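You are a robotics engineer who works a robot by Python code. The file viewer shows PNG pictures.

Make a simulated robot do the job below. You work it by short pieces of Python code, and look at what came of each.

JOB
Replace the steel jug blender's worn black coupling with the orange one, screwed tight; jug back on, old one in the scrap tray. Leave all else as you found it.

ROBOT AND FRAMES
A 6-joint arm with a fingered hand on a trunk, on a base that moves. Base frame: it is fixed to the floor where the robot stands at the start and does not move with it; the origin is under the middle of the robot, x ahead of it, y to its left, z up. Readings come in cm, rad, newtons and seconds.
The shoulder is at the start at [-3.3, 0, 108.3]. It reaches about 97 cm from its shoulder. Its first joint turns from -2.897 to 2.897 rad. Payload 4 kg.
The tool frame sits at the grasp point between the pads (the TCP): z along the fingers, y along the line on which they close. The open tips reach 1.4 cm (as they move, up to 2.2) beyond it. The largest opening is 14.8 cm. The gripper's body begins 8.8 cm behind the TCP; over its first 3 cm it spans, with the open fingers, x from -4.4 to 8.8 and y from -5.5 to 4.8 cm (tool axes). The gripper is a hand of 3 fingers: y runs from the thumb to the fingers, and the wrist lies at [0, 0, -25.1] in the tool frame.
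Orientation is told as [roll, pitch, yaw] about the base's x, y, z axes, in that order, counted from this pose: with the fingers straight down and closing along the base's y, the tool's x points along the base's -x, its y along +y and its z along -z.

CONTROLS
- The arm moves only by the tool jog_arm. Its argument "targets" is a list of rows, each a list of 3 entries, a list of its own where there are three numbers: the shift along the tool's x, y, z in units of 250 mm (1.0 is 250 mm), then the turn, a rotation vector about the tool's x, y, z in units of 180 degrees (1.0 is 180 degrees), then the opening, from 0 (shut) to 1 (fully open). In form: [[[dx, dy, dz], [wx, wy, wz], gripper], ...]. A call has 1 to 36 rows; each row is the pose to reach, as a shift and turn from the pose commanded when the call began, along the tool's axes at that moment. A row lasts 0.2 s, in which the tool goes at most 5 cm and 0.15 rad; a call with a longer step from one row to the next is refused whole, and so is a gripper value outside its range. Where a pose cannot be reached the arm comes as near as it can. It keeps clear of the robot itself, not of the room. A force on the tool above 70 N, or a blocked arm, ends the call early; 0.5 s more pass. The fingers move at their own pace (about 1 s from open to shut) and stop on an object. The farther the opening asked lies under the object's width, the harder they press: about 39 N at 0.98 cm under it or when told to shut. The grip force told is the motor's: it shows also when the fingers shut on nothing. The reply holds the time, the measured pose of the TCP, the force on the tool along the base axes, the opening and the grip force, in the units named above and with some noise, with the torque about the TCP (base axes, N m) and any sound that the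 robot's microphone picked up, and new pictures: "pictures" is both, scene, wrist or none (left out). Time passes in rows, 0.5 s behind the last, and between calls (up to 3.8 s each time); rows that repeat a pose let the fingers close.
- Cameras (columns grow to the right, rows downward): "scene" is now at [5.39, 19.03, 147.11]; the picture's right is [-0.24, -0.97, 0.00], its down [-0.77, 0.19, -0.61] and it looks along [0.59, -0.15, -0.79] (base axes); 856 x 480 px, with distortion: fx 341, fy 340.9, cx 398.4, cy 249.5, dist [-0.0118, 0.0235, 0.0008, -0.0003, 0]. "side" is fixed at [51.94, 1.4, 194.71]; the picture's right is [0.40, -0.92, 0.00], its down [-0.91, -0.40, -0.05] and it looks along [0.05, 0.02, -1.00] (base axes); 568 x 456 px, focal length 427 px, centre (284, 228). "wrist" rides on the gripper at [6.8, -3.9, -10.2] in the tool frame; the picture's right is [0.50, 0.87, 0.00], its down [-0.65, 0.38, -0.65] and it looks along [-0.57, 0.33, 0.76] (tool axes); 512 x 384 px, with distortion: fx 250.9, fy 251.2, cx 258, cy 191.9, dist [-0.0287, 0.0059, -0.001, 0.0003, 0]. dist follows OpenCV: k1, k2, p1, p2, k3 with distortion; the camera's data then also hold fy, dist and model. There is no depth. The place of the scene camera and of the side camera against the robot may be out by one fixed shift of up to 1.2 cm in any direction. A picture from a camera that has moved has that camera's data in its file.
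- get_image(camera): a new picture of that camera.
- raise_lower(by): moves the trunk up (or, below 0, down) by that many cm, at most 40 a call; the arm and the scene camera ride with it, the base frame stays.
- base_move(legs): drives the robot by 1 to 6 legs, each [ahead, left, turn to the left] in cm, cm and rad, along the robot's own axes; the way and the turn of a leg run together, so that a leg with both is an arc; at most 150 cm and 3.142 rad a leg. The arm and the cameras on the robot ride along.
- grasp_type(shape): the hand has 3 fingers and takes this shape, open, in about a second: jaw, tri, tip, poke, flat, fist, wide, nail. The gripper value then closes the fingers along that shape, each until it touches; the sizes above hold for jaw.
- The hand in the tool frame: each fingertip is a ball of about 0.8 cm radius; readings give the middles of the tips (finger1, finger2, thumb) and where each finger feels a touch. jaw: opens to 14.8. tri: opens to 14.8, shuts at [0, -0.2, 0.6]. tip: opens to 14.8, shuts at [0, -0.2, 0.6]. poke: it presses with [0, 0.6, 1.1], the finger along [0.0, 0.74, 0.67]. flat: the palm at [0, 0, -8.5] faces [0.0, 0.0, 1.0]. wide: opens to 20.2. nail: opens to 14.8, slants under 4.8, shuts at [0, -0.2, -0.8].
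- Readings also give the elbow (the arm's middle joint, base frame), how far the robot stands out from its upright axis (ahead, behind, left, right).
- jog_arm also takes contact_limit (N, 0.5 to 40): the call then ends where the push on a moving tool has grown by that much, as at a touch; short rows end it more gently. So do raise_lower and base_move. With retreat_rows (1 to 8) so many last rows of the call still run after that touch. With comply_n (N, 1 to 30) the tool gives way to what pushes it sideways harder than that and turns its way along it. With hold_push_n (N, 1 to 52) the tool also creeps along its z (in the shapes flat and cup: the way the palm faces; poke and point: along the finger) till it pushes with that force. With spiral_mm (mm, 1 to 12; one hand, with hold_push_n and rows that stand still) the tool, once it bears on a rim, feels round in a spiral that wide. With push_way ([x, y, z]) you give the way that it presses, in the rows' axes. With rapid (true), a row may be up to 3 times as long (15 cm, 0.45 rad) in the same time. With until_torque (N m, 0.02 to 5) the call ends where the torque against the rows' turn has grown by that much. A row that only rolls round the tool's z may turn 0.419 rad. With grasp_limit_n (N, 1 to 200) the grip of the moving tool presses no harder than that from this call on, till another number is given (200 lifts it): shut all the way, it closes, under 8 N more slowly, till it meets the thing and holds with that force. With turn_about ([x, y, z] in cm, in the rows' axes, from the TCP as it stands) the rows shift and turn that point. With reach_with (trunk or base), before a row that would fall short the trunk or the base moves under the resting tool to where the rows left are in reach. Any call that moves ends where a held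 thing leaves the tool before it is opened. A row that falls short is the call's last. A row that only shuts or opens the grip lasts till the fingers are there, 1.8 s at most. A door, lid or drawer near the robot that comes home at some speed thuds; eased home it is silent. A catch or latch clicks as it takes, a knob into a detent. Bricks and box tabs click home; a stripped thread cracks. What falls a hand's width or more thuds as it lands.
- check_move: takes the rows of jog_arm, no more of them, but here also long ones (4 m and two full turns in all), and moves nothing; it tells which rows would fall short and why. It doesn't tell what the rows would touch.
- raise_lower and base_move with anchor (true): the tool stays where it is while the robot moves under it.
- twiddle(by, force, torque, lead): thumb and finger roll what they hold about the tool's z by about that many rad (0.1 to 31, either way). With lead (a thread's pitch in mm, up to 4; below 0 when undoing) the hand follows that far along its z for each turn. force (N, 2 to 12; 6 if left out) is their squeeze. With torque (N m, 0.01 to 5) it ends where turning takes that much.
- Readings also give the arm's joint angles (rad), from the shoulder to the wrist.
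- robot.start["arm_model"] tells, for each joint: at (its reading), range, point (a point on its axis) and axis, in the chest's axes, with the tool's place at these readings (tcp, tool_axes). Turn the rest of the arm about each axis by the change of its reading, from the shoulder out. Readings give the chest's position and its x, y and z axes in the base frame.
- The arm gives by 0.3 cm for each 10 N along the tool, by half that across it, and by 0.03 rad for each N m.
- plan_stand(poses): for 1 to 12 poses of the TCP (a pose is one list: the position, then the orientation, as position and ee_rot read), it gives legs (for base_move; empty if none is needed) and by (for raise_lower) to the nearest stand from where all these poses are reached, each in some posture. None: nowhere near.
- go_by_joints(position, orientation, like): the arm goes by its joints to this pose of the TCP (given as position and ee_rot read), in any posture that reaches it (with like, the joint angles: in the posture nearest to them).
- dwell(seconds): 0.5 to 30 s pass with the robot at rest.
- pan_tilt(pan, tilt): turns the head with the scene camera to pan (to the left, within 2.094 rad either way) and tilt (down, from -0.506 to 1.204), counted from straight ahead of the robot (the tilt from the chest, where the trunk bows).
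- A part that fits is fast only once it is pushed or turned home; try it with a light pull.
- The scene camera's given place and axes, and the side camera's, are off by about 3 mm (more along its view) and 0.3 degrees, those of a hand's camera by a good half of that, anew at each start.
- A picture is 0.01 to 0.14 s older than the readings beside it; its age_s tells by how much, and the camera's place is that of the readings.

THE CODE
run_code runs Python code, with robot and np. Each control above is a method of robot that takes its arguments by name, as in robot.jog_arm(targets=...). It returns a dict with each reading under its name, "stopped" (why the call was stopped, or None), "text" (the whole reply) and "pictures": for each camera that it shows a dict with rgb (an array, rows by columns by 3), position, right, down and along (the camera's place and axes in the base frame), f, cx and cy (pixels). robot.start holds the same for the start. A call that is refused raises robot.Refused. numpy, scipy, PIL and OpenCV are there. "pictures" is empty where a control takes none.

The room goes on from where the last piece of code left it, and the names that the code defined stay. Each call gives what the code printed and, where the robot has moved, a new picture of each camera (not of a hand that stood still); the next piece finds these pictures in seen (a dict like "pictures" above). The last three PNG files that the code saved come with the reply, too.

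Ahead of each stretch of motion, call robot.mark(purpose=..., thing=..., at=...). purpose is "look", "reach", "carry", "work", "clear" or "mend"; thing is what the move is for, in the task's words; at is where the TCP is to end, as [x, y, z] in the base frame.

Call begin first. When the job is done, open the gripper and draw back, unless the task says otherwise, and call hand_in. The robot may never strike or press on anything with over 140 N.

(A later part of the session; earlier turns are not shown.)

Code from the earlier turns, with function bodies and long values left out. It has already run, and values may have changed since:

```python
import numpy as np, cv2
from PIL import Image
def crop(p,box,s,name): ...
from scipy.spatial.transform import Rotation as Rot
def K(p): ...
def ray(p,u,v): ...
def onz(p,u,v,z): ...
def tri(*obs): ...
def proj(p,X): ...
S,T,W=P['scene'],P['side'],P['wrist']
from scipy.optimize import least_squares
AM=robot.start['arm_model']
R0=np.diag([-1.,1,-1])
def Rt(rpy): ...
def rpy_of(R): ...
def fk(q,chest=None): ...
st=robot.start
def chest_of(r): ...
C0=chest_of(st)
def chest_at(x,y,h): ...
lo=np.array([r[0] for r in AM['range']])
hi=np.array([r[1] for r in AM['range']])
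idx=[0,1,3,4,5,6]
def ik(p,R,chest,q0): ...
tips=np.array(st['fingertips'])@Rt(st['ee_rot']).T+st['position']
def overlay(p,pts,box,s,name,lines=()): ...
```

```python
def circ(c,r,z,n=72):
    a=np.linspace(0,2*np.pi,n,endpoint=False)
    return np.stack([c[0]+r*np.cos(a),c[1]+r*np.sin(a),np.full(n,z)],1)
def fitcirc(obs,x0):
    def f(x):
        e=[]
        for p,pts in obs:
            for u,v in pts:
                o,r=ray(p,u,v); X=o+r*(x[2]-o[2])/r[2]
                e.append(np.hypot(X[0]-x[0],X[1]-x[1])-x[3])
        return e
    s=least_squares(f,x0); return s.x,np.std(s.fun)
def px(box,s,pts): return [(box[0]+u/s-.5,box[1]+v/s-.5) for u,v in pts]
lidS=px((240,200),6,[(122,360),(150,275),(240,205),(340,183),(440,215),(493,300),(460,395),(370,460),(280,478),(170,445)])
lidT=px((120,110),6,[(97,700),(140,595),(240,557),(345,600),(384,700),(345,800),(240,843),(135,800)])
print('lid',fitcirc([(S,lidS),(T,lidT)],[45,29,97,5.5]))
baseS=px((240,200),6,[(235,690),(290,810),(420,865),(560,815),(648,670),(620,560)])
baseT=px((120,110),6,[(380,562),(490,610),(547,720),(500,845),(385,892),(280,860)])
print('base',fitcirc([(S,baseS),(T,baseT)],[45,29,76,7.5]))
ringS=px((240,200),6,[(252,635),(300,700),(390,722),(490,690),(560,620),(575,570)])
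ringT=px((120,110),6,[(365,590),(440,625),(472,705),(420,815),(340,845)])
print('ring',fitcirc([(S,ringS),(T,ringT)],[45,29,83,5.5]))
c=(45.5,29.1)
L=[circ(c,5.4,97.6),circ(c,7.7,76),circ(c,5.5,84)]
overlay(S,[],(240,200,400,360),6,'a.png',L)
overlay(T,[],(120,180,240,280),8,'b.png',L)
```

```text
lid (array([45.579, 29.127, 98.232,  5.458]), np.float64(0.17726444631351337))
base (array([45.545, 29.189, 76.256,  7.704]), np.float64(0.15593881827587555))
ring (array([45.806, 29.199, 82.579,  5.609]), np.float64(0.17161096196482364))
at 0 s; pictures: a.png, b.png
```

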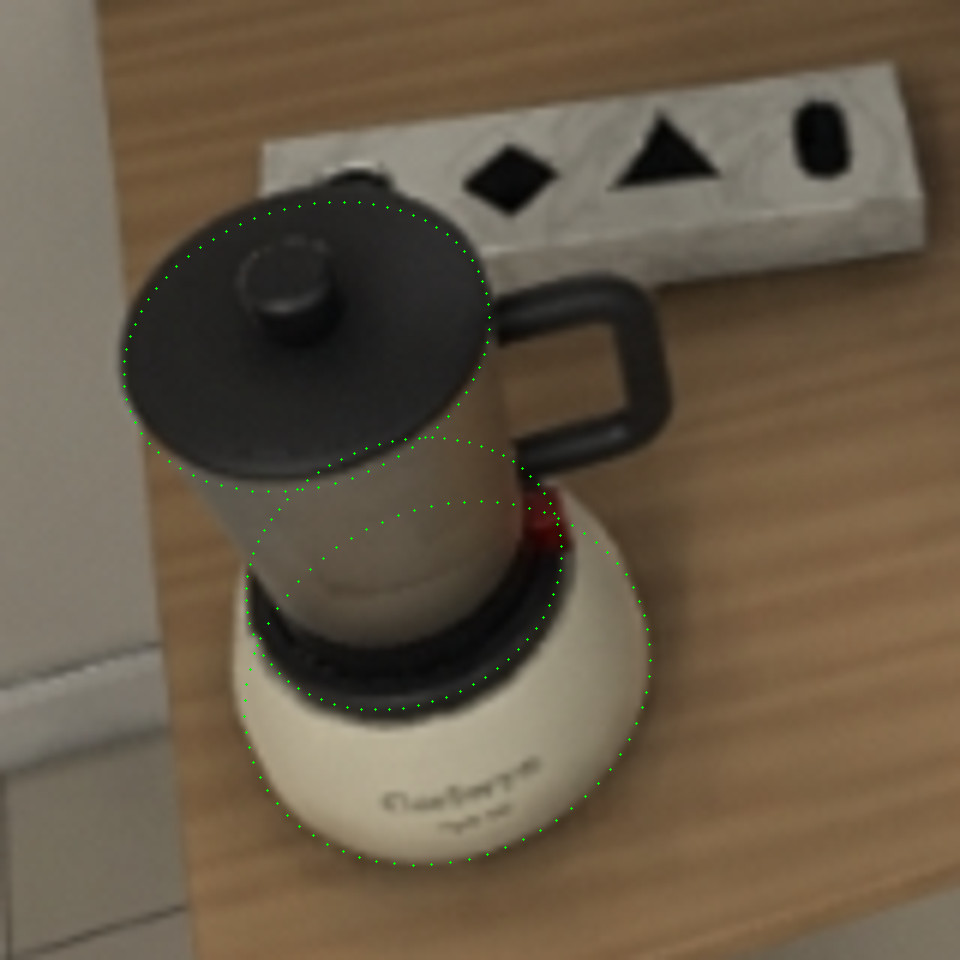

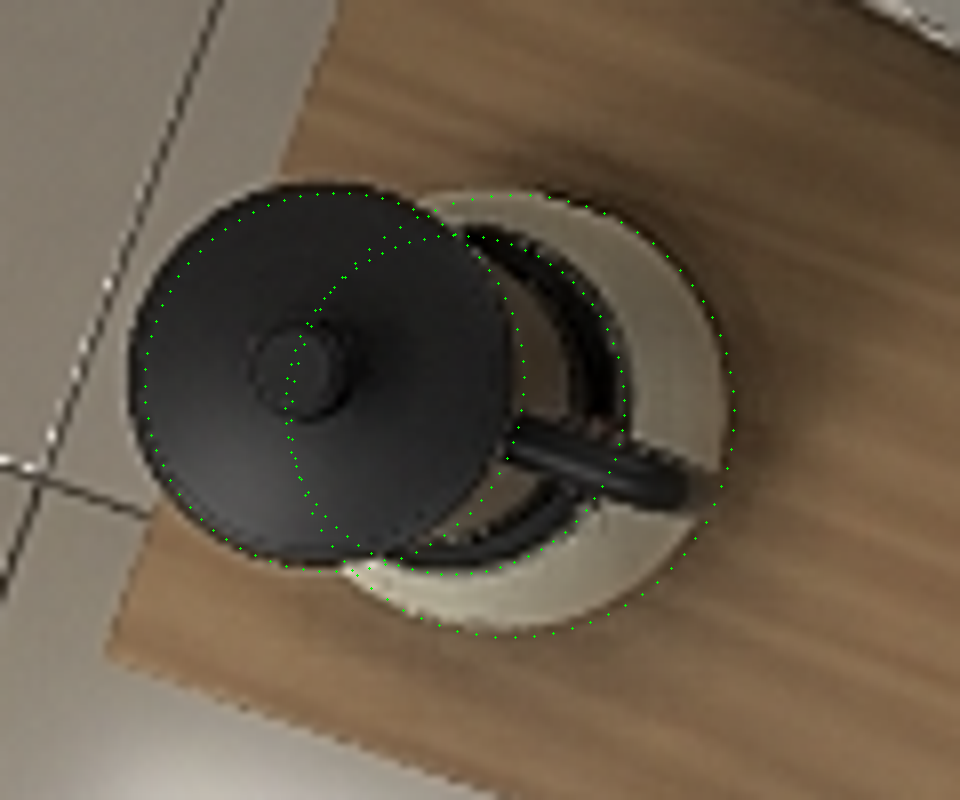

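```python
Rs=Rt(st['ee_rot']);ps=np.array(st['position'])
def totool(X): return Rs.T@(X-ps)
er=np.array([np.cos(np.pi/6),np.sin(np.pi/6),0]);et=np.array([-np.sin(np.pi/6),np.cos(np.pi/6),0])
def infinger(u,v,off):
    o,r=ray(W,u/2,v/2);o=totool(o);r=Rs.T@r
    s=(off-o@et)/(r@et);X=o+s*r
    return round(X@er,2),round(X[2],2)
for n,(u,v),off in [('pip',(905,339),-1.05),('dip',(871,210),-.95),('tip',(866,142),0),('inner tip',(801,190),0),('outer tip',(935,195),0),('inner mid',(826,290),0),('inner prox',(828,390),0),('inner prox2',(756,640),0),('outer prox',(985,420),0),('outer prox2',(955,720),0)]:
    print(n,infinger(u,v,off))
d=np.radians
tests={'jug':([45.5,29.1,96],[0,0,d(-60)]),'jugup':([45.5,29.1,104],[0,0,d(-60)]),'park':([48,12,87],[0,0,d(-60)]),'cpl':([45.5,29.1,84],[0,0,d(-60)]),'tray':([78,-7,78],[0,0,d(-90)]),'over':([56,0,108],[0,0,d(-90)])}
Ror=Rot.from_euler('y',-d(19)).as_matrix()@Rt([0,0,d(-120)])
tests['orange']=([91,-31.4,75.5],rpy_of(Ror))
for b in [(20,-15,0),(20,-8,0),(21,-12,0.0),(20,-15,.3),(15,15,0)]:
    print(b)
    for k,(p,r) in tests.items():
        q,e=ik(np.array(p),Rt(r),chest_at(*b),[0,.5,0,1.2,0,1.2,0]); print('  ',k,q,round(e,2), fk(q,chest_at(*b))[2][3])
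```

```text
pip (np.float64(6.43), np.float64(-4.96))
dip (np.float64(7.54), np.float64(-1.88))
tip (np.float64(9.29), np.float64(2.02))
inner tip (np.float64(7.56), np.float64(1.34))
outer tip (np.float64(9.03), np.float64(-0.94))
inner mid (np.float64(6.51), np.float64(-2.24))
inner prox (np.float64(5.57), np.float64(-4.44))
inner prox2 (np.float64(3.33), np.float64(-7.68))
outer prox (np.float64(6.88), np.float64(-5.76))
outer prox2 (np.float64(4.83), np.float64(-8.75))
(20, -15, 0)
   jug [-1.038  0.448  0.     1.669 -0.174  0.948  0.61 ] 0.0 [ 32.113   1.968 138.192]
   jugup [-1.06   0.36   0.     1.565 -0.157  1.141  0.597] 0.0 [ 30.609  -0.33  140.057]
   park [-0.733  0.343  0.     2.143 -0.213  0.544  0.386] 0.0 [ 34.431  -4.126 139.713]
   cpl [-1.005  0.64   0.     1.733 -0.218  0.692  0.645] 0.0 [ 34.99    6.51  133.312]
   tray [-0.13   0.863  0.     1.313 -0.029  0.803  0.148] 0.0 [ 50.776 -10.957 124.319]
   over [-0.41  -0.012  0.     1.882 -0.072  1.122  0.436] 0.0 [ 26.175 -13.615 144.63 ]
   orange [0.243 1.122 0.    0.877 0.186 0.667 0.162] 0.0 [ 53.005 -23.464 115.183]
(20, -8, 0)
   jug [-0.959  0.309  0.     1.887 -0.177  0.859  0.546] 0.0 [ 31.158   4.329 140.797]
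   jugup [-0.983  0.207  0.     1.783 -0.156  1.066  0.529] 0.0 [ 29.116   1.538 142.503]
   park [-0.588  0.258  0.     2.281 -0.2    0.474  0.236] 0.0 [ 33.644  -0.607 141.108]
   cpl [-0.925  0.527  0.     1.951 -0.241  0.577  0.598] 0.0 [ 35.144   9.719 136.005]
   tray [-0.016  0.85   0.     1.34  -0.004  0.789  0.018] 0.0 [ 50.812  -7.477 124.724]
   over [-0.227 -0.07   0.     1.944 -0.041  1.109  0.242] 0.0 [ 24.293  -7.686 145.074]
   orange [0.34  1.218 0.    0.678 0.226 0.787 0.062] 0.0 [ 52.464 -20.094 111.771]
(21, -12, 0.0)
   jug [-1.024  0.376  0.     1.789 -0.179  0.899  0.606] 0.0 [ 32.359   2.824 139.655]
   jugup [-1.047  0.281  0.     1.685 -0.159  1.098  0.591] 0.0 [ 30.65    0.209 141.453]
   park [-0.691  0.293  0.     2.231 -0.219  0.5    0.354] 0.0 [ 34.693  -2.726 140.607]
   cpl [-0.99   0.582  0.     1.852 -0.234  0.63   0.65 ] 0.0 [ 35.66    7.913 134.812]
   tray [-0.082  0.832  0.     1.38  -0.019  0.766  0.095] 0.0 [ 51.418  -9.467 125.333]
   over [-0.343 -0.064  0.     1.943 -0.061  1.11   0.367] 0.0 [ 25.45  -11.484 145.041]
   orange [0.289 1.118 0.    0.891 0.221 0.666 0.093] 0.0 [ 53.553 -22.024 115.415]
(20, -15, 0.3)
   jug [-0.741  0.427  0.     1.642 -0.135  0.955  0.59 ] 0.0 [ 31.614   2.056 137.933]
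   jugup [-0.759  0.341  0.     1.536 -0.123  1.148  0.58 ] 0.0 [ 30.182  -0.203 139.806]
   park [-0.446  0.326  0.     2.126 -0.136  0.546  0.333] 0.0 [ 33.761  -3.656 139.646]
   cpl [-0.716  0.617  0.     1.706 -0.167  0.701  0.614] 0.0 [ 34.368   6.526 133.047]
   tray [0.156 0.864 0.    1.313 0.035 0.804 0.122] 0.0 [ 50.707 -10.479 124.315]
   over [-0.098 -0.018  0.     1.875 -0.018  1.122  0.404] 0.0 [ 25.832 -12.826 144.643]
   orange [0.528 1.128 0.    0.904 0.247 0.656 0.143] 0.0 [ 53.261 -23.349 115.597]
(15, 15, 0)
   jug [-0.426  0.03   0.     2.233 -0.101  0.732 -0.027] 0.0 [ 22.533  17.083 144.23 ]
   jugup [-0.443 -0.102  0.     2.12  -0.085  0.976 -0.039] 0.0 [ 18.152  15.042 145.281]
   park [ 0.087  0.22   0.     2.304  0.032  0.454 -0.639] 0.0 [ 29.534  14.011 141.448]
   cpl [-0.404  0.315  0.     2.304 -0.175  0.376  0.039] 0.0 [ 31.454  21.029 139.823]
   tray [ 0.323  1.126  0.     0.754  0.058  1.106 -0.345] 0.0 [ 47.252   3.804 115.158]
   over [ 0.366  0.105  0.     1.722  0.064  1.162 -0.387] 0.0 [ 25.142  12.292 143.316]
   orange [ 0.564  1.484  0.     0.211  0.315  0.739 -0.149] 8.76 [ 43.318  -5.064 102.44 ]
at 0 s; pictures: none, as the robot has not moved
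```

```python
last=robot.start
def cur():
    return np.array(last['position']),Rt(last['ee_rot'])
def row(p,R,g,p0,Rc):
    return [list(map(float,Rc.T@(np.array(p)-p0)/25.)),list(map(float,Rot.from_matrix(Rc.T@R).as_rotvec()/np.pi)),float(g)]
def local(p,R,b):
    Rz=Rot.from_euler('z',-b[2]).as_matrix()
    return Rz@(np.array(p)-np.array([b[0],b[1],0]))+np.array([-.41,0,0]),Rz@R
p0,Rc=cur()
for b in [(20,-14,.6),(20,-14,.75)]:
    print(b)
    for k,(p,r) in tests.items():
        pl,Rl=local(p,Rt(r),b)
        mid=np.array([p0[0]*.5+pl[0]*.5,p0[1]*.5+pl[1]*.5,110])
        res=robot.check_move(targets=[row(pl,Rl,1,p0,Rc)])
        q,e=ik(np.array(p),Rt(r),chest_at(*b),[0,.5,0,1.2,0,1.2,0])
        print('  ',k,q,round(e,2),res['text'])
for uv in [(60+595/3,310+352/3),(60+345/3,310+255/3)]: print(onz(T,*uv,72))
```

```text
(20, -14, 0.6)
   jug [-0.434  0.392  0.     1.657 -0.085  0.946  0.555] 0.0 every row is in reach
fingertips at the last pose, as now bent (base frame): [[49.6, 28.0, 95.4], [48.5, 13.9, 95.4], [36.8, 21.9, 95.4]]
   jugup [-0.445  0.304  0.     1.552 -0.077  1.139  0.549] 0.0 every row is in reach
fingertips at the last pose, as now bent (base frame): [[49.6, 28.0, 103.4], [48.5, 13.9, 103.4], [36.8, 21.9, 103.4]]
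   park [-0.14   0.305  0.     2.14  -0.045  0.535  0.254] 0.0 every row is in reach
fingertips at the last pose, as now bent (base frame): [[42.0, 12.5, 86.4], [40.9, -1.7, 86.4], [29.2, 6.4, 86.4]]
   cpl [-0.418  0.585  0.     1.72  -0.104  0.689  0.57 ] 0.0 every row is in reach
fingertips at the last pose, as now bent (base frame): [[49.6, 28.0, 83.4], [48.5, 13.9, 83.4], [36.8, 21.9, 83.4]]
   tray [0.458 0.869 0.    1.334 0.101 0.794 0.077] 0.0 every row is in reach
fingertips at the last pose, as now bent (base frame): [[58.7, -23.4, 77.4], [50.7, -35.1, 77.4], [44.6, -22.3, 77.4]]
   over [ 0.241 -0.025  0.     1.888  0.043  1.119  0.344] 0.0 every row is in reach
fingertips at the last pose, as now bent (base frame): [[44.6, -5.2, 107.4], [36.5, -16.9, 107.4], [30.4, -4.1, 107.4]]
   orange [0.827 1.147 0.    0.929 0.31  0.648 0.103] 0.0 every row is in reach
fingertips at the last pose, as now bent (base frame): [[56.3, -54.9, 77.2], [43.8, -61.3, 74.9], [45.2, -47.3, 72.6]]
(20, -14, 0.75)
   jug [-0.285  0.387  0.     1.65  -0.056  0.947  0.54 ] 0.0 every row is in reach
fingertips at the last pose, as now bent (base frame): [[53.2, 20.2, 95.4], [50.0, 6.4, 95.4], [39.6, 16.1, 95.4]]
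   jugup [-0.292  0.3    0.     1.545 -0.052  1.14   0.536] 0.0 every row is in reach
fingertips at the last pose, as now bent (base frame): [[53.2, 20.2, 103.4], [50.0, 6.4, 103.4], [39.6, 16.1, 103.4]]
   park [0.003 0.304 0.    2.138 0.001 0.535 0.223] 0.0 every row is in reach
fingertips at the last pose, as now bent (base frame): [[43.3, 6.0, 86.4], [40.1, -7.8, 86.4], [29.8, 1.9, 86.4]]
   cpl [-0.274  0.58   0.     1.714 -0.069  0.691  0.55 ] 0.0 every row is in reach
fingertips at the last pose, as now bent (base frame): [[53.2, 20.2, 83.4], [50.0, 6.4, 83.4], [39.6, 16.1, 83.4]]
   tray [0.6   0.876 0.    1.345 0.13  0.789 0.064] 0.0 every row is in reach
fingertips at the last pose, as now bent (base frame): [[54.6, -31.9, 77.4], [44.9, -42.3, 77.4], [40.7, -28.7, 77.4]]
   over [ 0.397 -0.021  0.     1.892  0.07   1.12   0.328] 0.0 every row is in reach
fingertips at the last pose, as now bent (base frame): [[43.3, -11.8, 107.4], [33.6, -22.2, 107.4], [29.4, -8.6, 107.4]]
   orange [0.971 1.154 0.    0.956 0.336 0.636 0.09 ] 0.0 every row is in reach
fingertips at the last pose, as now bent (base frame): [[47.4, -62.8, 77.2], [34.1, -67.2, 74.9], [37.6, -53.6, 72.6]]
[  3.588 -12.004  72.   ]
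[ 2.268 13.123 72.   ]
at 0 s; pictures: scene, wrist, side
```

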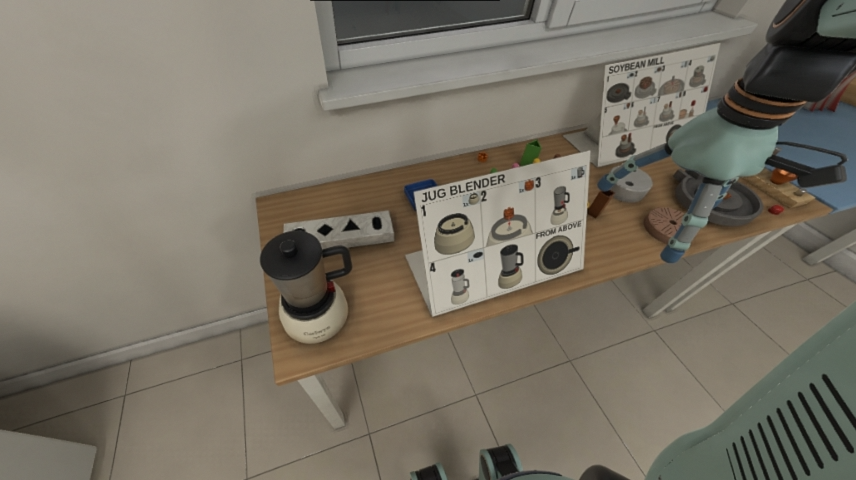

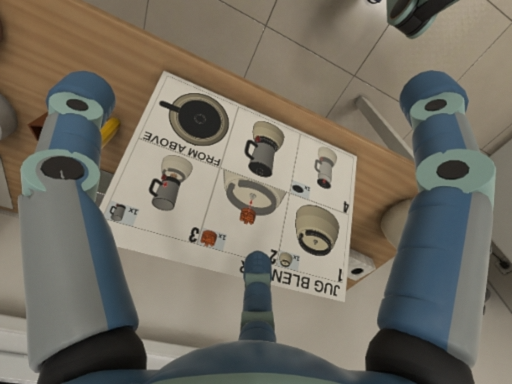

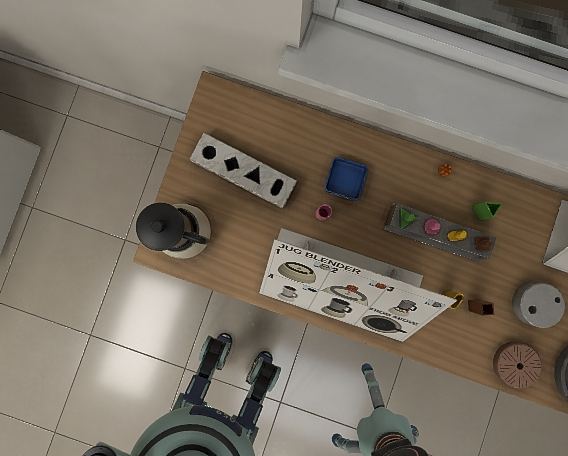

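```python
th=.6
V=np.array([[np.sin(th),-(1-np.cos(th))],[1-np.cos(th),np.sin(th)]])/th
leg=np.linalg.solve(V,[19.5+.41,-14]);print(leg)
robot.mark(purpose="reach",thing="steel jug",at=[60,-18.3,110.9])
last=robot.base_move(legs=[[float(leg[0]),float(leg[1]),th]])
print(last['text'])
```

```text
[ 15.109 -19.55 ]
time: 2.4
position: [59.86, -18.15, 110.96]
ee_rot: [0.001, -0.001, 0.605]
force: [-0.8, 0.6, 0.1]
wrist_torque: [0.0, 0.01, 0.02]
finger_gap: 14.79
finger_force: 0.1
shape: jaw
fingertips: [[7.09, 4.15, 0.65], [-7.07, 4.1, 0.6], [0.01, -8.22, 0.64]]
joint angles: [0.738, 0.021, 0.0, 1.789, 0.117, 1.211, -2.344]
elbow: [26.79, -12.87, 144.45]
trunk travel left (down, up): [-23.6, 8.1]
robot x, y, heading: [19.87, -13.62, 0.602]
stands out: [38.7, 29.9, 35.0, 35.4]
chest position: [14.67, -17.33, 108.84]
chest axes: [[0.8126, 0.5597, -0.1627], [-0.5673, 0.8235, -0.0005], [0.1337, 0.0927, 0.9867]]
head pan, tilt: [-0.243, 0.916]
at 2 s; pictures: scene, wrist, side
```

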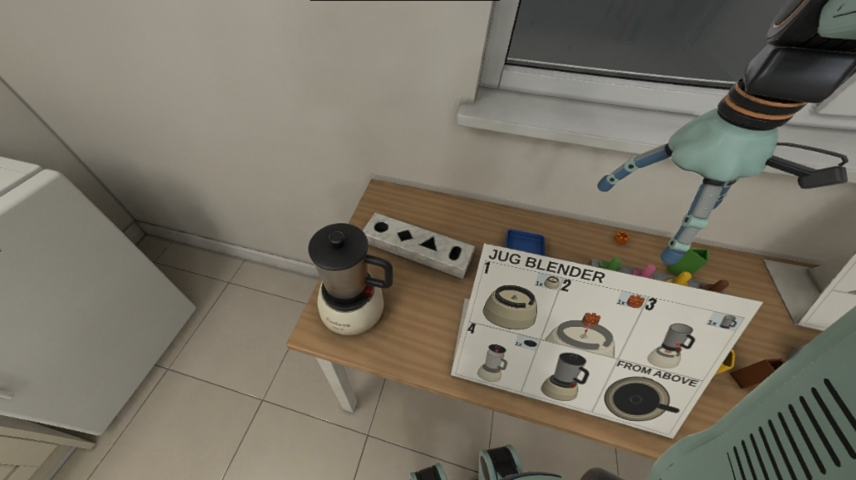

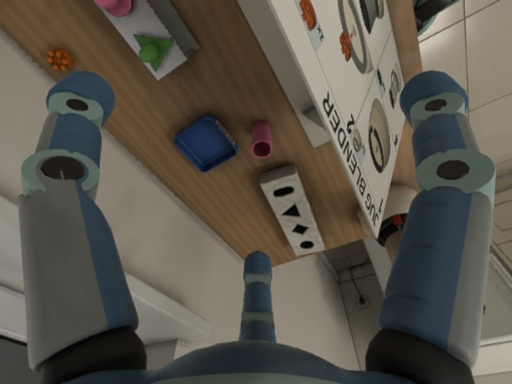

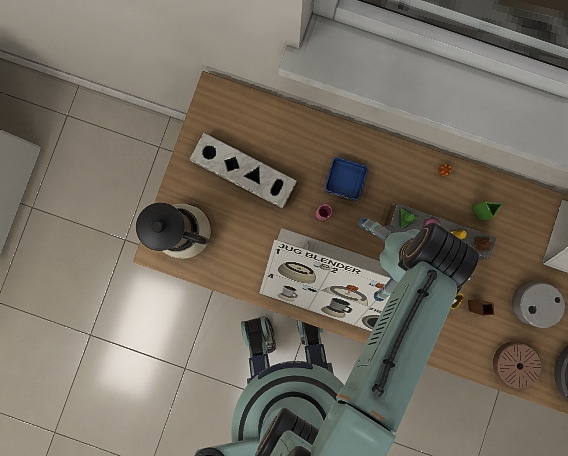

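```python
S1,W1,T1=seen['scene'],seen['wrist'],seen['side']
crop(S1,(295,215,415,345),8,'a.png')
crop(W1,(30,0,290,200),5,'b.png')
crop(S1,(470,215,770,440),4,'c.png')
print({k:v for k,v in S1.items() if k!='rgb'})
```

```text
{'position': array([ 13.5,   5. , 147.1]), 'right': array([ 0.353, -0.936,  0.   ]), 'down': array([-0.742, -0.28 , -0.609]), 'along': array([ 0.57 ,  0.215, -0.793]), 'f': 341.0, 'cx': 398.4, 'cy': 249.5, 'fy': 340.9, 'dist': array([-0.012,  0.024,  0.001, -0.   ,  0.   ]), 'model': 'radial', 'age_s': 0.041}
at 2 s; pictures: a.png, b.png, c.png
```

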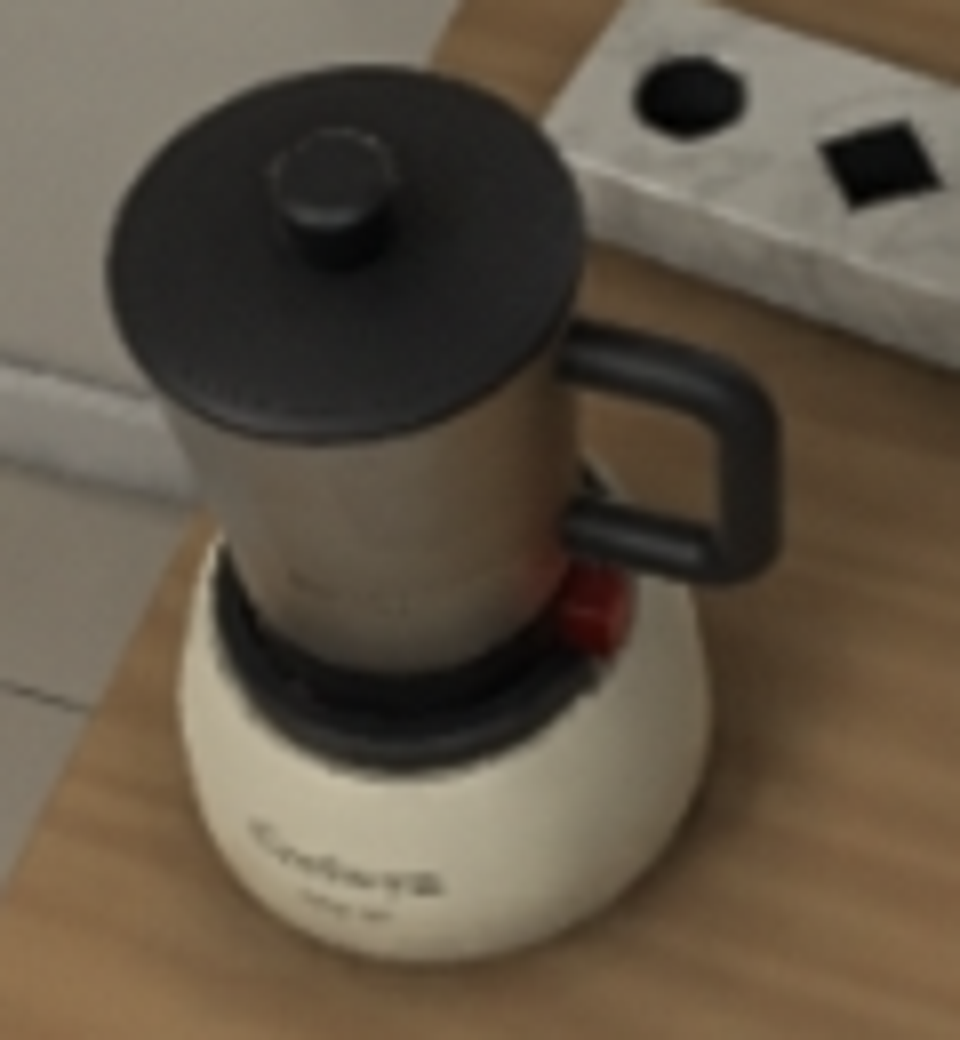

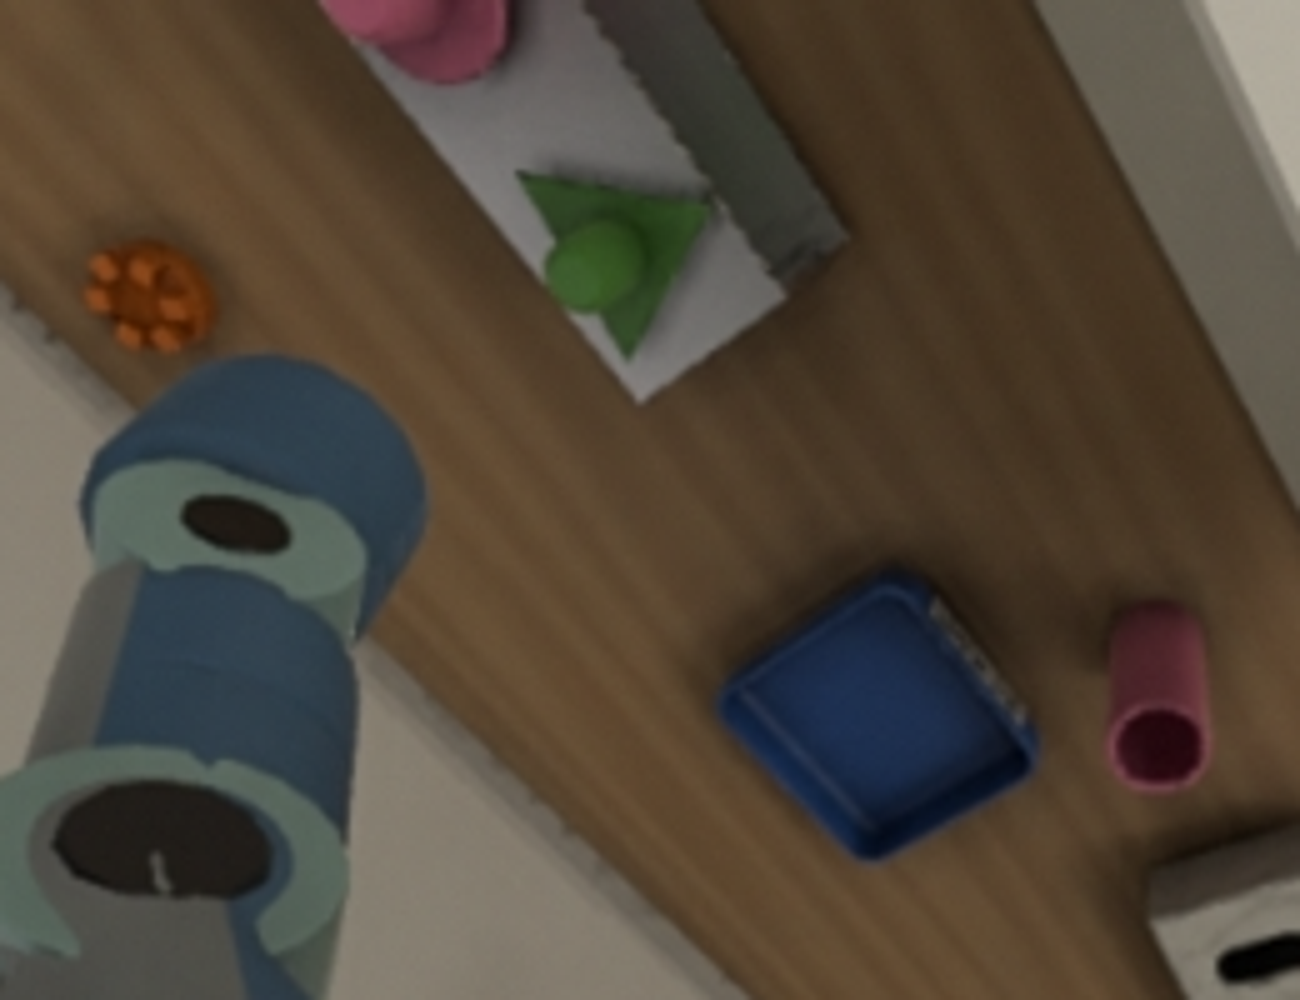

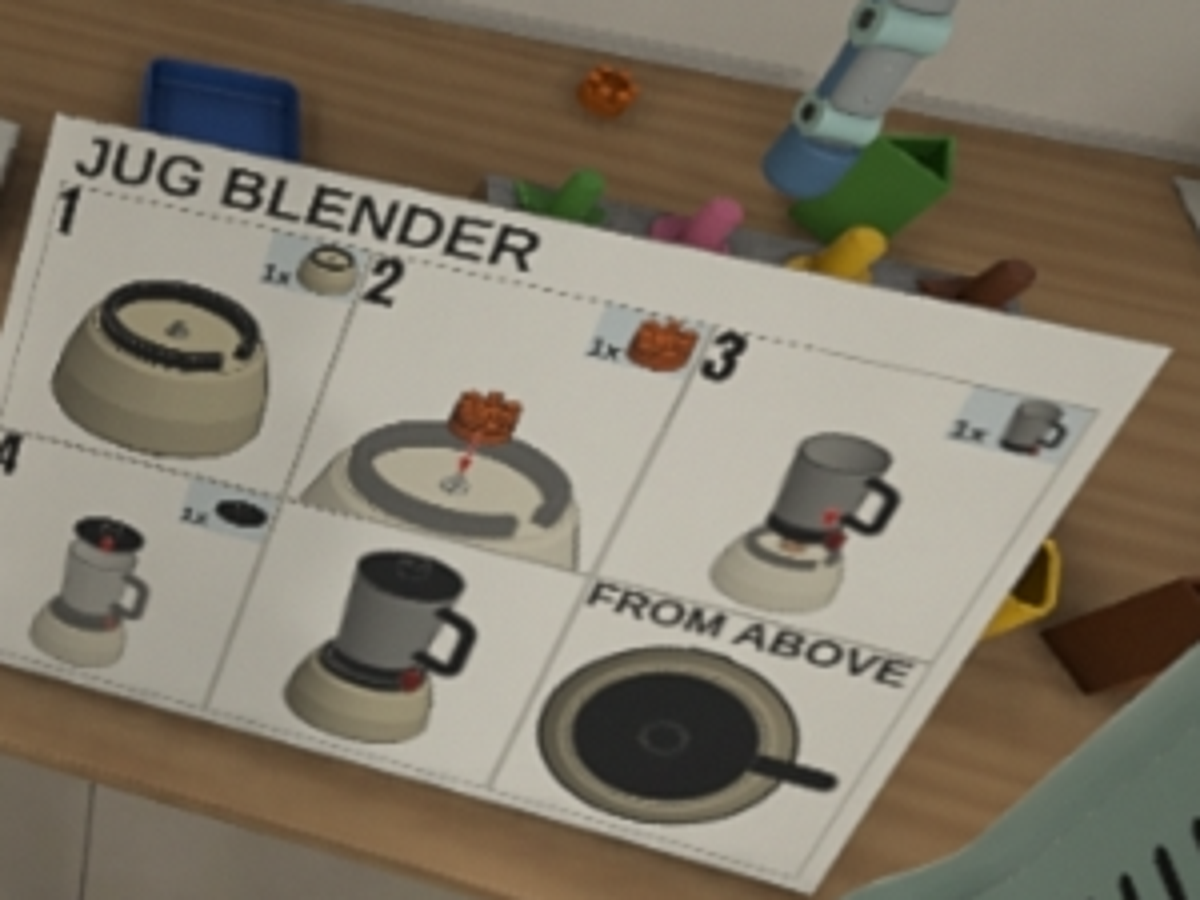

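```python
crop(W1,(240,110,340,265),7,'a.png')
crop(S1,(355,200,555,290),6,'b.png')
crop(T,(180,120,380,235),6,'c.png')
```

```text
at 2 s; pictures: a.png, b.png, c.png
```

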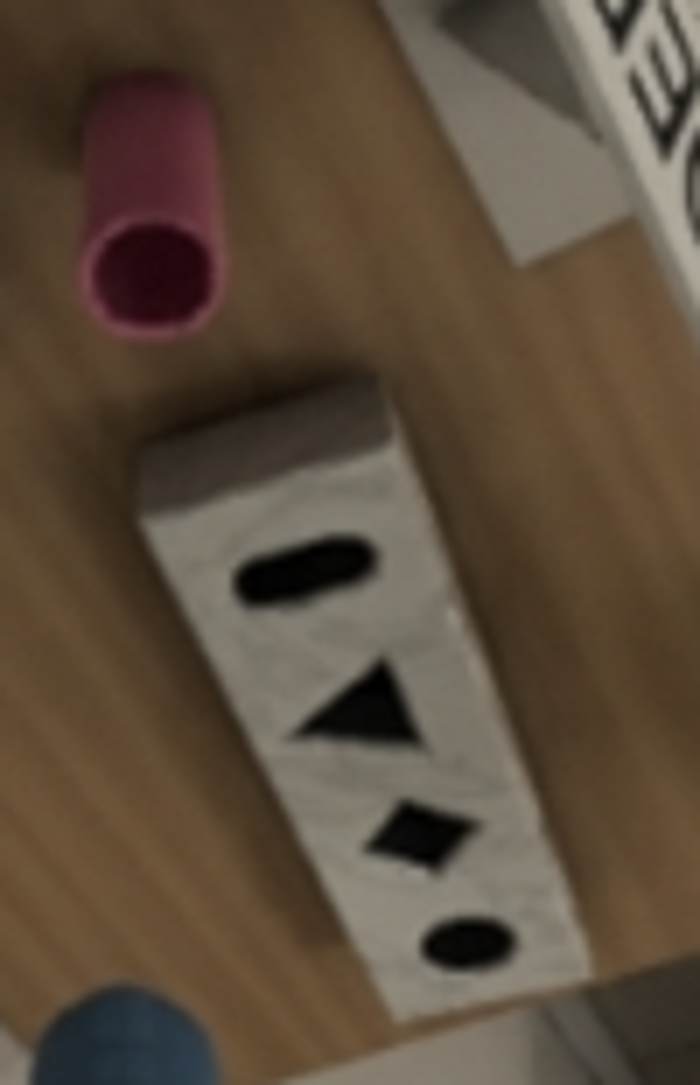

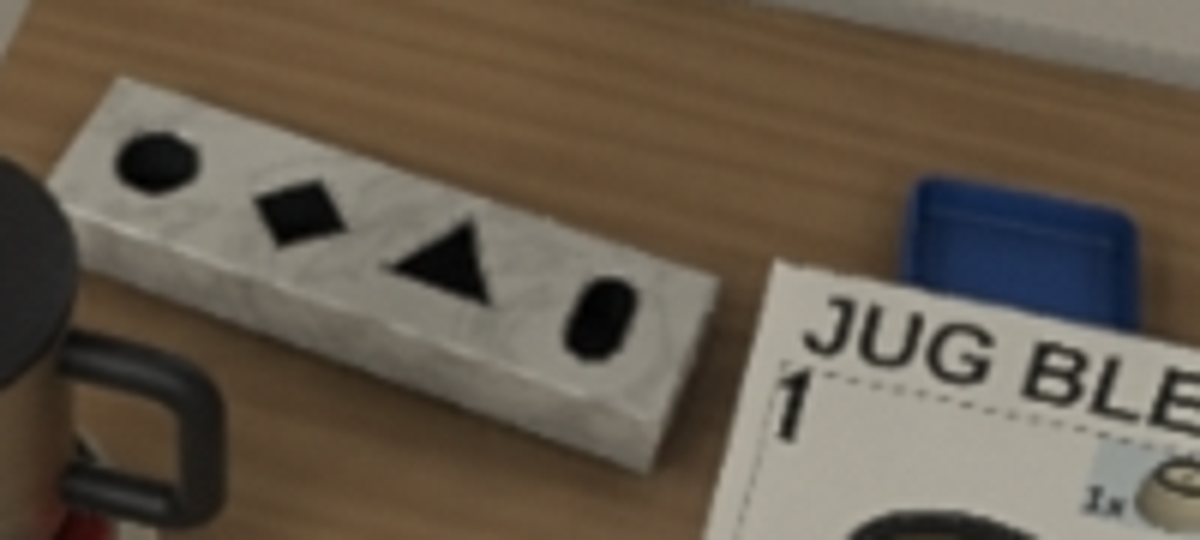

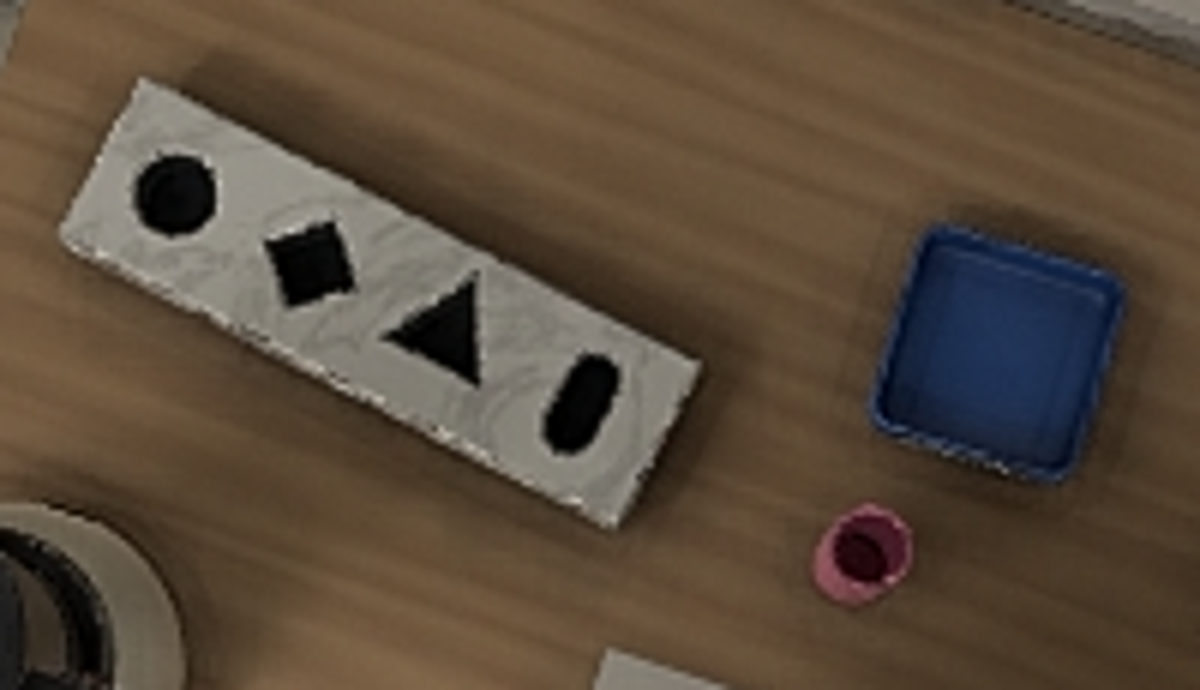

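```python
def c_(box,s):
    return lambda u,v:(box[0]+u/s,box[1]+v/s)
w1=c_((240,110),7); w1b=c_((30,0),5); s1=c_((355,200),6); s1a=c_((295,215),8); s1c=c_((470,215),4); t=c_((180,120),6); s0=c_((240,200),6); s0a=c_((400,140),5); w0=c_((90,60),4); t0=c_((120,110),6); tb=c_((300,140),5)
cams={'S':(S,'s'),'S1':(S1,'s'),'T':(T,'t'),'W':(W,'w'),'W1':(W1,'w')}
OBS={
'round':{'W1':w1(468,943),'S1':s1(157,162),'T':t(175,195)},
'sq':{'W1':w1(421,836),'S1':s1(301,213),'T':t(310,264),'S':s0(510,179)},
'triA':{'W1':w1(285,741),'S1':s1(470,218),'T':t(477,270),'S':s0(662,112)},
'triB':{'W1':w1(385,657),'S1':s1(491,306),'T':t(480,387),'S':s0(722,176)},
'triC':{'W1':w1(427,749),'S1':s1(386,267),'T':t(381,335),'S':s0(609,189)},
'oval':{'W1':w1(305,571),'S1':s1(601,318),'T':t(581,403),'S':s0(821,139)},
'bBL':{'W1':w1(398,1022),'S1':s1(122,77),'T':t(141,78),'S':s0(264,144)},
'bBR':{'W1':w1(140,520),'S1':s1(720,281),'T':t(701,364),'S':s0(893,63)},
'pink':{'W1':w1(153,274),'T':t(871,546)},
'foot':{'W1':w1(521,267),'T':t(608,648),'S':s0a(24,575)},
'cTL':{'S':s0a(70,258),'S1':s1(777,260),'T':t0(927,776),'W':w0(1019,966)},
'cTR':{'S':s0a(951,53),'S1':s1c(1172,348),'T':(456.5,299.5)},
'cBL':{'S':s0a(163,883),'W':w0(1067,385),'S1':(451,375.5),'T':(260,292.5)},
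'cBR':{'S':s0a(918,647),'W':w0(295,43),'S1':s1c(812,893),'T':(404.5,341.5)},
'knob':{'S':s0(285,274),'S1':s1a(334,177),'T':t0(222,698)},
'orange':{'S':s0a(414,84),'S1':s1c(607,91),'T':tb(725,150),'W1':w1b(150,296)},
'trayBL':{'W1':w1b(868,860),'S1':s1(922,178),'T':t(930,228)},
'trayBR':{'W1':w1b(720,708),'S1':s1(1134,213),'T':t(1123,280)},
'trayFL':{'W1':w1b(1037,752),'T':t(874,422)},
'trayFR':{'W1':w1b(893,572),'T':t(1068,479)},
'gknob':{'W1':w1b(587,270),'S1':s1c(586,186),'T':tb(549,385),'S':s0a(468,155)},
}
def adj(p,kind,x):
    o={'s':3,'t':9,'w':15}[kind]
    A=np.array([p['right'],p['down'],p['along']]).T
    A2=A@Rot.from_rotvec(x[o+3:o+6]).as_matrix()
    q=dict(p);q['position']=np.array(p['position'])+A@x[o:o+3]+(x[:3] if kind!='w' else 0)
    q['right'],q['down'],q['along']=A2.T
    return q
def bundle(OBS,cams,extra=None):
    names=list(OBS)
    X0=np.array([tri(*[(cams[c][0],*uv) for c,uv in OBS[n].items()])[0] for n in names])
    sig=np.r_[[.6]*3,[.2,.2,.3],[.004]*3,[.2,.2,.3],[.004]*3,[.1,.1,.15],[.0025]*3]
    def f(z):
        x=z[:21];X=z[21:].reshape(-1,3);e=[x/sig]
        cc={k:adj(p,kind,x) for k,(p,kind) in cams.items()}
        for n,Xi in zip(names,X):
            for c,uv in OBS[n].items(): e.append((proj(cc[c],Xi)[0]-uv)/.5)
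        if extra: e.append(extra(cc))
        return np.concatenate(e)
    s=least_squares(f,np.r_[np.zeros(21),X0.ravel()],loss='soft_l1')
    return s.x[:21],dict(zip(names,s.x[21:].reshape(-1,3))),np.std(s.fun[21:])*.5
xc,PT,rms=bundle(OBS,cams)
print(xc,rms)
for k,v in PT.items(): print(k,v)
```

```text
[ 0.113  0.204 -0.287 -0.145 -0.034 -0.102  0.004 -0.004 -0.004  0.061 -0.029  0.247  0.002 -0.002  0.001 -0.004 -0.014 -0.051  0.002 -0.     0.   ] 0.26552814761034194
round [68.518 31.389 78.321]
sq [68.059 24.401 78.354]
triA [70.662 17.369 78.272]
triB [66.067 15.126 78.378]
triC [66.382 20.094 78.389]
oval [67.172 10.547 78.324]
bBL [72.759 34.967 78.419]
bBR [71.026  6.324 78.308]
pink [65.915 -3.922 82.655]
foot [57.624  5.071 74.657]
cTL [ 53.646   4.614 100.509]
cTR [ 57.418 -36.955 100.533]
cBL [38.735  3.232 74.588]
cBR [ 42.598 -38.488  74.461]
knob [ 45.804  29.487 100.422]
orange [ 90.981 -30.413  75.303]
trayBL [81.36  -0.869 76.69 ]
trayBR [82.397 -9.97  77.059]
trayFL [72.224 -2.12  75.938]
trayFR [ 73.354 -11.404  76.051]
gknob [ 73.069 -24.565  84.435]
at 2 s; pictures: none, as the robot has not moved
```

```python
def A_(p,kind): return adj(p,kind,xc)
Sa,S1a,Ta=A_(S,'s'),A_(S1,'s'),A_(T,'t')
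lidS=[s0(*a) for a in [(122,360),(150,275),(240,205),(340,183),(440,215),(493,300),(460,395),(370,460),(280,478),(170,445)]]
lidT=[t0(*a) for a in [(97,700),(140,595),(240,557),(345,600),(384,700),(345,800),(240,843),(135,800)]]
lidS1=[s1a(*a) for a in [(107,265),(150,165),(250,88),(380,63),(510,105),(585,220),(550,335),(450,415),(320,443),(180,400)]]
print('lid',fitcirc([(Sa,lidS),(Ta,lidT),(S1a,lidS1)],[45,29,97,5.5]))
cB=np.array([45.82,29.5])
def sil(p,uv,c=cB):
    o,r=ray(p,*uv); s=((c-o[:2])@r[:2])/(r[:2]@r[:2]); X=o+s*r
    return round(np.linalg.norm(X[:2]-c),2),round(X[2],2)
for a in [(160,405),(190,470),(225,545),(583,290),(580,400),(578,465)]: print(sil(S1a,s1a(*a)))
for a in [(185,470),(215,510),(250,565),(500,350),(510,430),(522,520)]: print('s0',sil(Sa,s0(*a)))
print('handle',tri((Sa,*s0(640,300)),(S1a,*s1a(745,400)),(Ta,*t0(495,785))), tri((Sa,*s0(645,425)),(S1a,*s1a(745,555))))
print('key',tri((Sa,*s0(545,520)),(S1a,*s1a(595,610))))
L=[circ(cB,5.42,97.9),circ(cB,4.4,85),circ(cB,5.6,83.5),circ(cB,7.7,76)]
def overlay(p,pts,box,s,name,lines=()):
    im=Image.fromarray(p['rgb']).crop(box); im=np.array(im.resize((int(im.width*s),int(im.height*s)),Image.BICUBIC))
    cv=lambda uv:(int(round((uv[0]-box[0])*s)),int(round((uv[1]-box[1])*s)))
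    if len(pts):
        for uv in proj(p,pts): cv2.circle(im,cv(uv),3,(255,0,0),-1)
    for L in lines:
        for a in proj(p,L): cv2.circle(im,cv(a),1,(0,255,0),-1)
    Image.fromarray(im).save(name)
S1g=dict(S1a);S1g['rgb']=(255*(S1['rgb']/255.)**.6).astype(np.uint8)
overlay(S1g,[],(295,215,415,345),8,'a.png',L)
```

```text
lid (array([45.83 , 29.482, 98.012,  5.467]), np.float64(0.07398742413815458))
(np.float64(5.09), np.float64(94.42))
(np.float64(4.9), np.float64(91.53))
(np.float64(4.67), np.float64(87.93))
(np.float64(5.22), np.float64(95.25))
(np.float64(4.83), np.float64(90.71))
(np.float64(4.57), np.float64(87.79))
s0 (np.float64(4.97), np.float64(94.33))
s0 (np.float64(4.76), np.float64(91.8))
s0 (np.float64(4.61), np.float64(88.21))
s0 (np.float64(5.21), np.float64(94.18))
s0 (np.float64(4.78), np.float64(89.77))
s0 (np.float64(4.26), np.float64(84.23))
handle (array([46.564, 19.888, 95.441]), [0.25, 0.19, 0.07]) (array([46.962, 20.386, 87.928]), [0.09, 0.09])
key (array([46.151, 24.46 , 84.294]), [0.04, 0.04])
at 2 s; pictures: a.png
```

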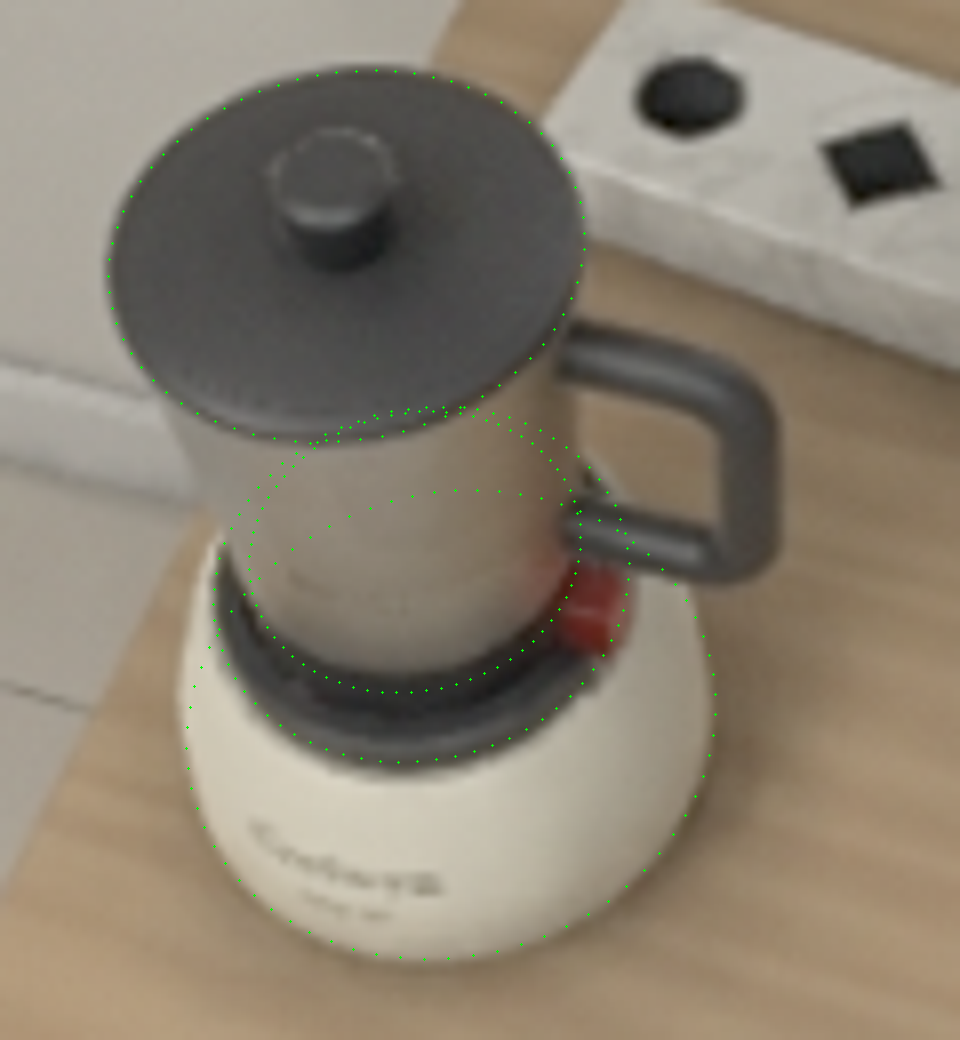

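```python
from scipy.interpolate import CubicSpline, PchipInterpolator
CMD={'p':np.array(last['position']),'R':Rt(last['ee_rot']),'g':1.0}
def sync():
    CMD['p']=np.array(last['position']);CMD['R']=Rt(last['ee_rot'])
def plan(wps,vmax=4.5,wmax=.14,ease=True,nmin=2):
    """wps: list of (p,R,g); smooth path through them from the commanded pose"""
    ps=np.array([CMD['p']]+[w[0] for w in wps],float)
    rv=np.array([np.zeros(3)]+[Rot.from_matrix(CMD['R'].T@w[1]).as_rotvec() for w in wps])
    gs=np.array([CMD['g']]+[w[2] for w in wps])
    dl=np.maximum(np.maximum(np.linalg.norm(np.diff(ps,axis=0),axis=1)/vmax,np.linalg.norm(np.diff(rv,axis=0),axis=1)/wmax),1e-3)
    s=np.r_[0,np.cumsum(dl)]
    F=PchipInterpolator(s,np.c_[ps,rv,gs])
    ss=np.linspace(0,s[-1],600);Y=F(ss)
    c=np.r_[0,np.cumsum(np.maximum(np.linalg.norm(np.diff(Y[:,:3],axis=0),axis=1)/vmax,np.linalg.norm(np.diff(Y[:,3:6],axis=0),axis=1)/wmax)+1e-9)]
    n=max(nmin,int(np.ceil(c[-1])))
    while True:
        v=np.ones(n)
        if ease and n>=3: v[0]=.5;v[-1]=.4
        if ease and n>=6: v[1]=.85;v[-2]=.75
        if c[-1]/v.sum()<=1: break
        n+=1
    Y=F(np.interp(np.cumsum(v)/v.sum()*c[-1],c,ss))
    return [(y[:3],CMD['R']@Rot.from_rotvec(y[3:6]).as_matrix(),float(np.clip(y[6],0,1))) for y in Y]
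def rows(poses): return [row(p,R,g,CMD['p'],CMD['R']) for p,R,g in poses]
def run(poses,quiet=False,**kw):
    global last
    last=robot.jog_arm(targets=rows(poses),**kw)
    CMD['p'],CMD['R'],CMD['g']=np.array(poses[-1][0],float),poses[-1][1],poses[-1][2]
    if last['stopped'] or kw.get('hold_push_n') or kw.get('comply_n') or np.linalg.norm(CMD['p']-last['position'])>.6: sync()
    if not quiet: print(last['text'])
    return last
def chk(poses): print(robot.check_move(targets=rows(poses))['text'])
RJ=Rt([0,0,d(-55)])
path=plan([([47.5,22,109],Rt([0,0,d(-45)]),1),([45.83,29.48,105],RJ,1)])
print(len(path)); chk(path)
robot.mark(purpose="reach",thing="steel jug",at=[45.83,29.48,96.4])
run(path)
```

```text
14
every row is in reach
fingertips at the last pose, as now bent (base frame): [[45.4, 37.7, 104.3], [53.5, 26.1, 104.3], [39.3, 24.8, 104.3]]
time: 5.8
position: [46.09, 29.53, 104.78]
ee_rot: [0.001, -0.004, -0.962]
force: [0.6, 0.3, 0.4]
wrist_torque: [0.04, -0.02, 0.01]
finger_gap: 14.79
finger_force: 0.0
shape: jaw
fingertips: [[7.09, 4.15, 0.65], [-7.07, 4.1, 0.6], [0.01, -8.22, 0.64]]
joint angles: [-0.435, 0.321, 0.0, 1.504, -0.079, 1.169, 0.454]
elbow: [29.44, 0.74, 139.72]
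joints allow a turn about the tool's z of: [2.443, -3.316]
trunk travel left (down, up): [-23.6, 8.1]
robot x, y, heading: [19.92, -13.64, 0.602]
stands out: [51.4, 29.9, 34.9, 26.0]
chest position: [14.82, -17.45, 108.85]
chest axes: [[0.8123, 0.56, -0.1631], [-0.5676, 0.8233, 0.0001], [0.1344, 0.0925, 0.9866]]
head pan, tilt: [-0.243, 0.916]
at 6 s; pictures: scene, wrist, side
```

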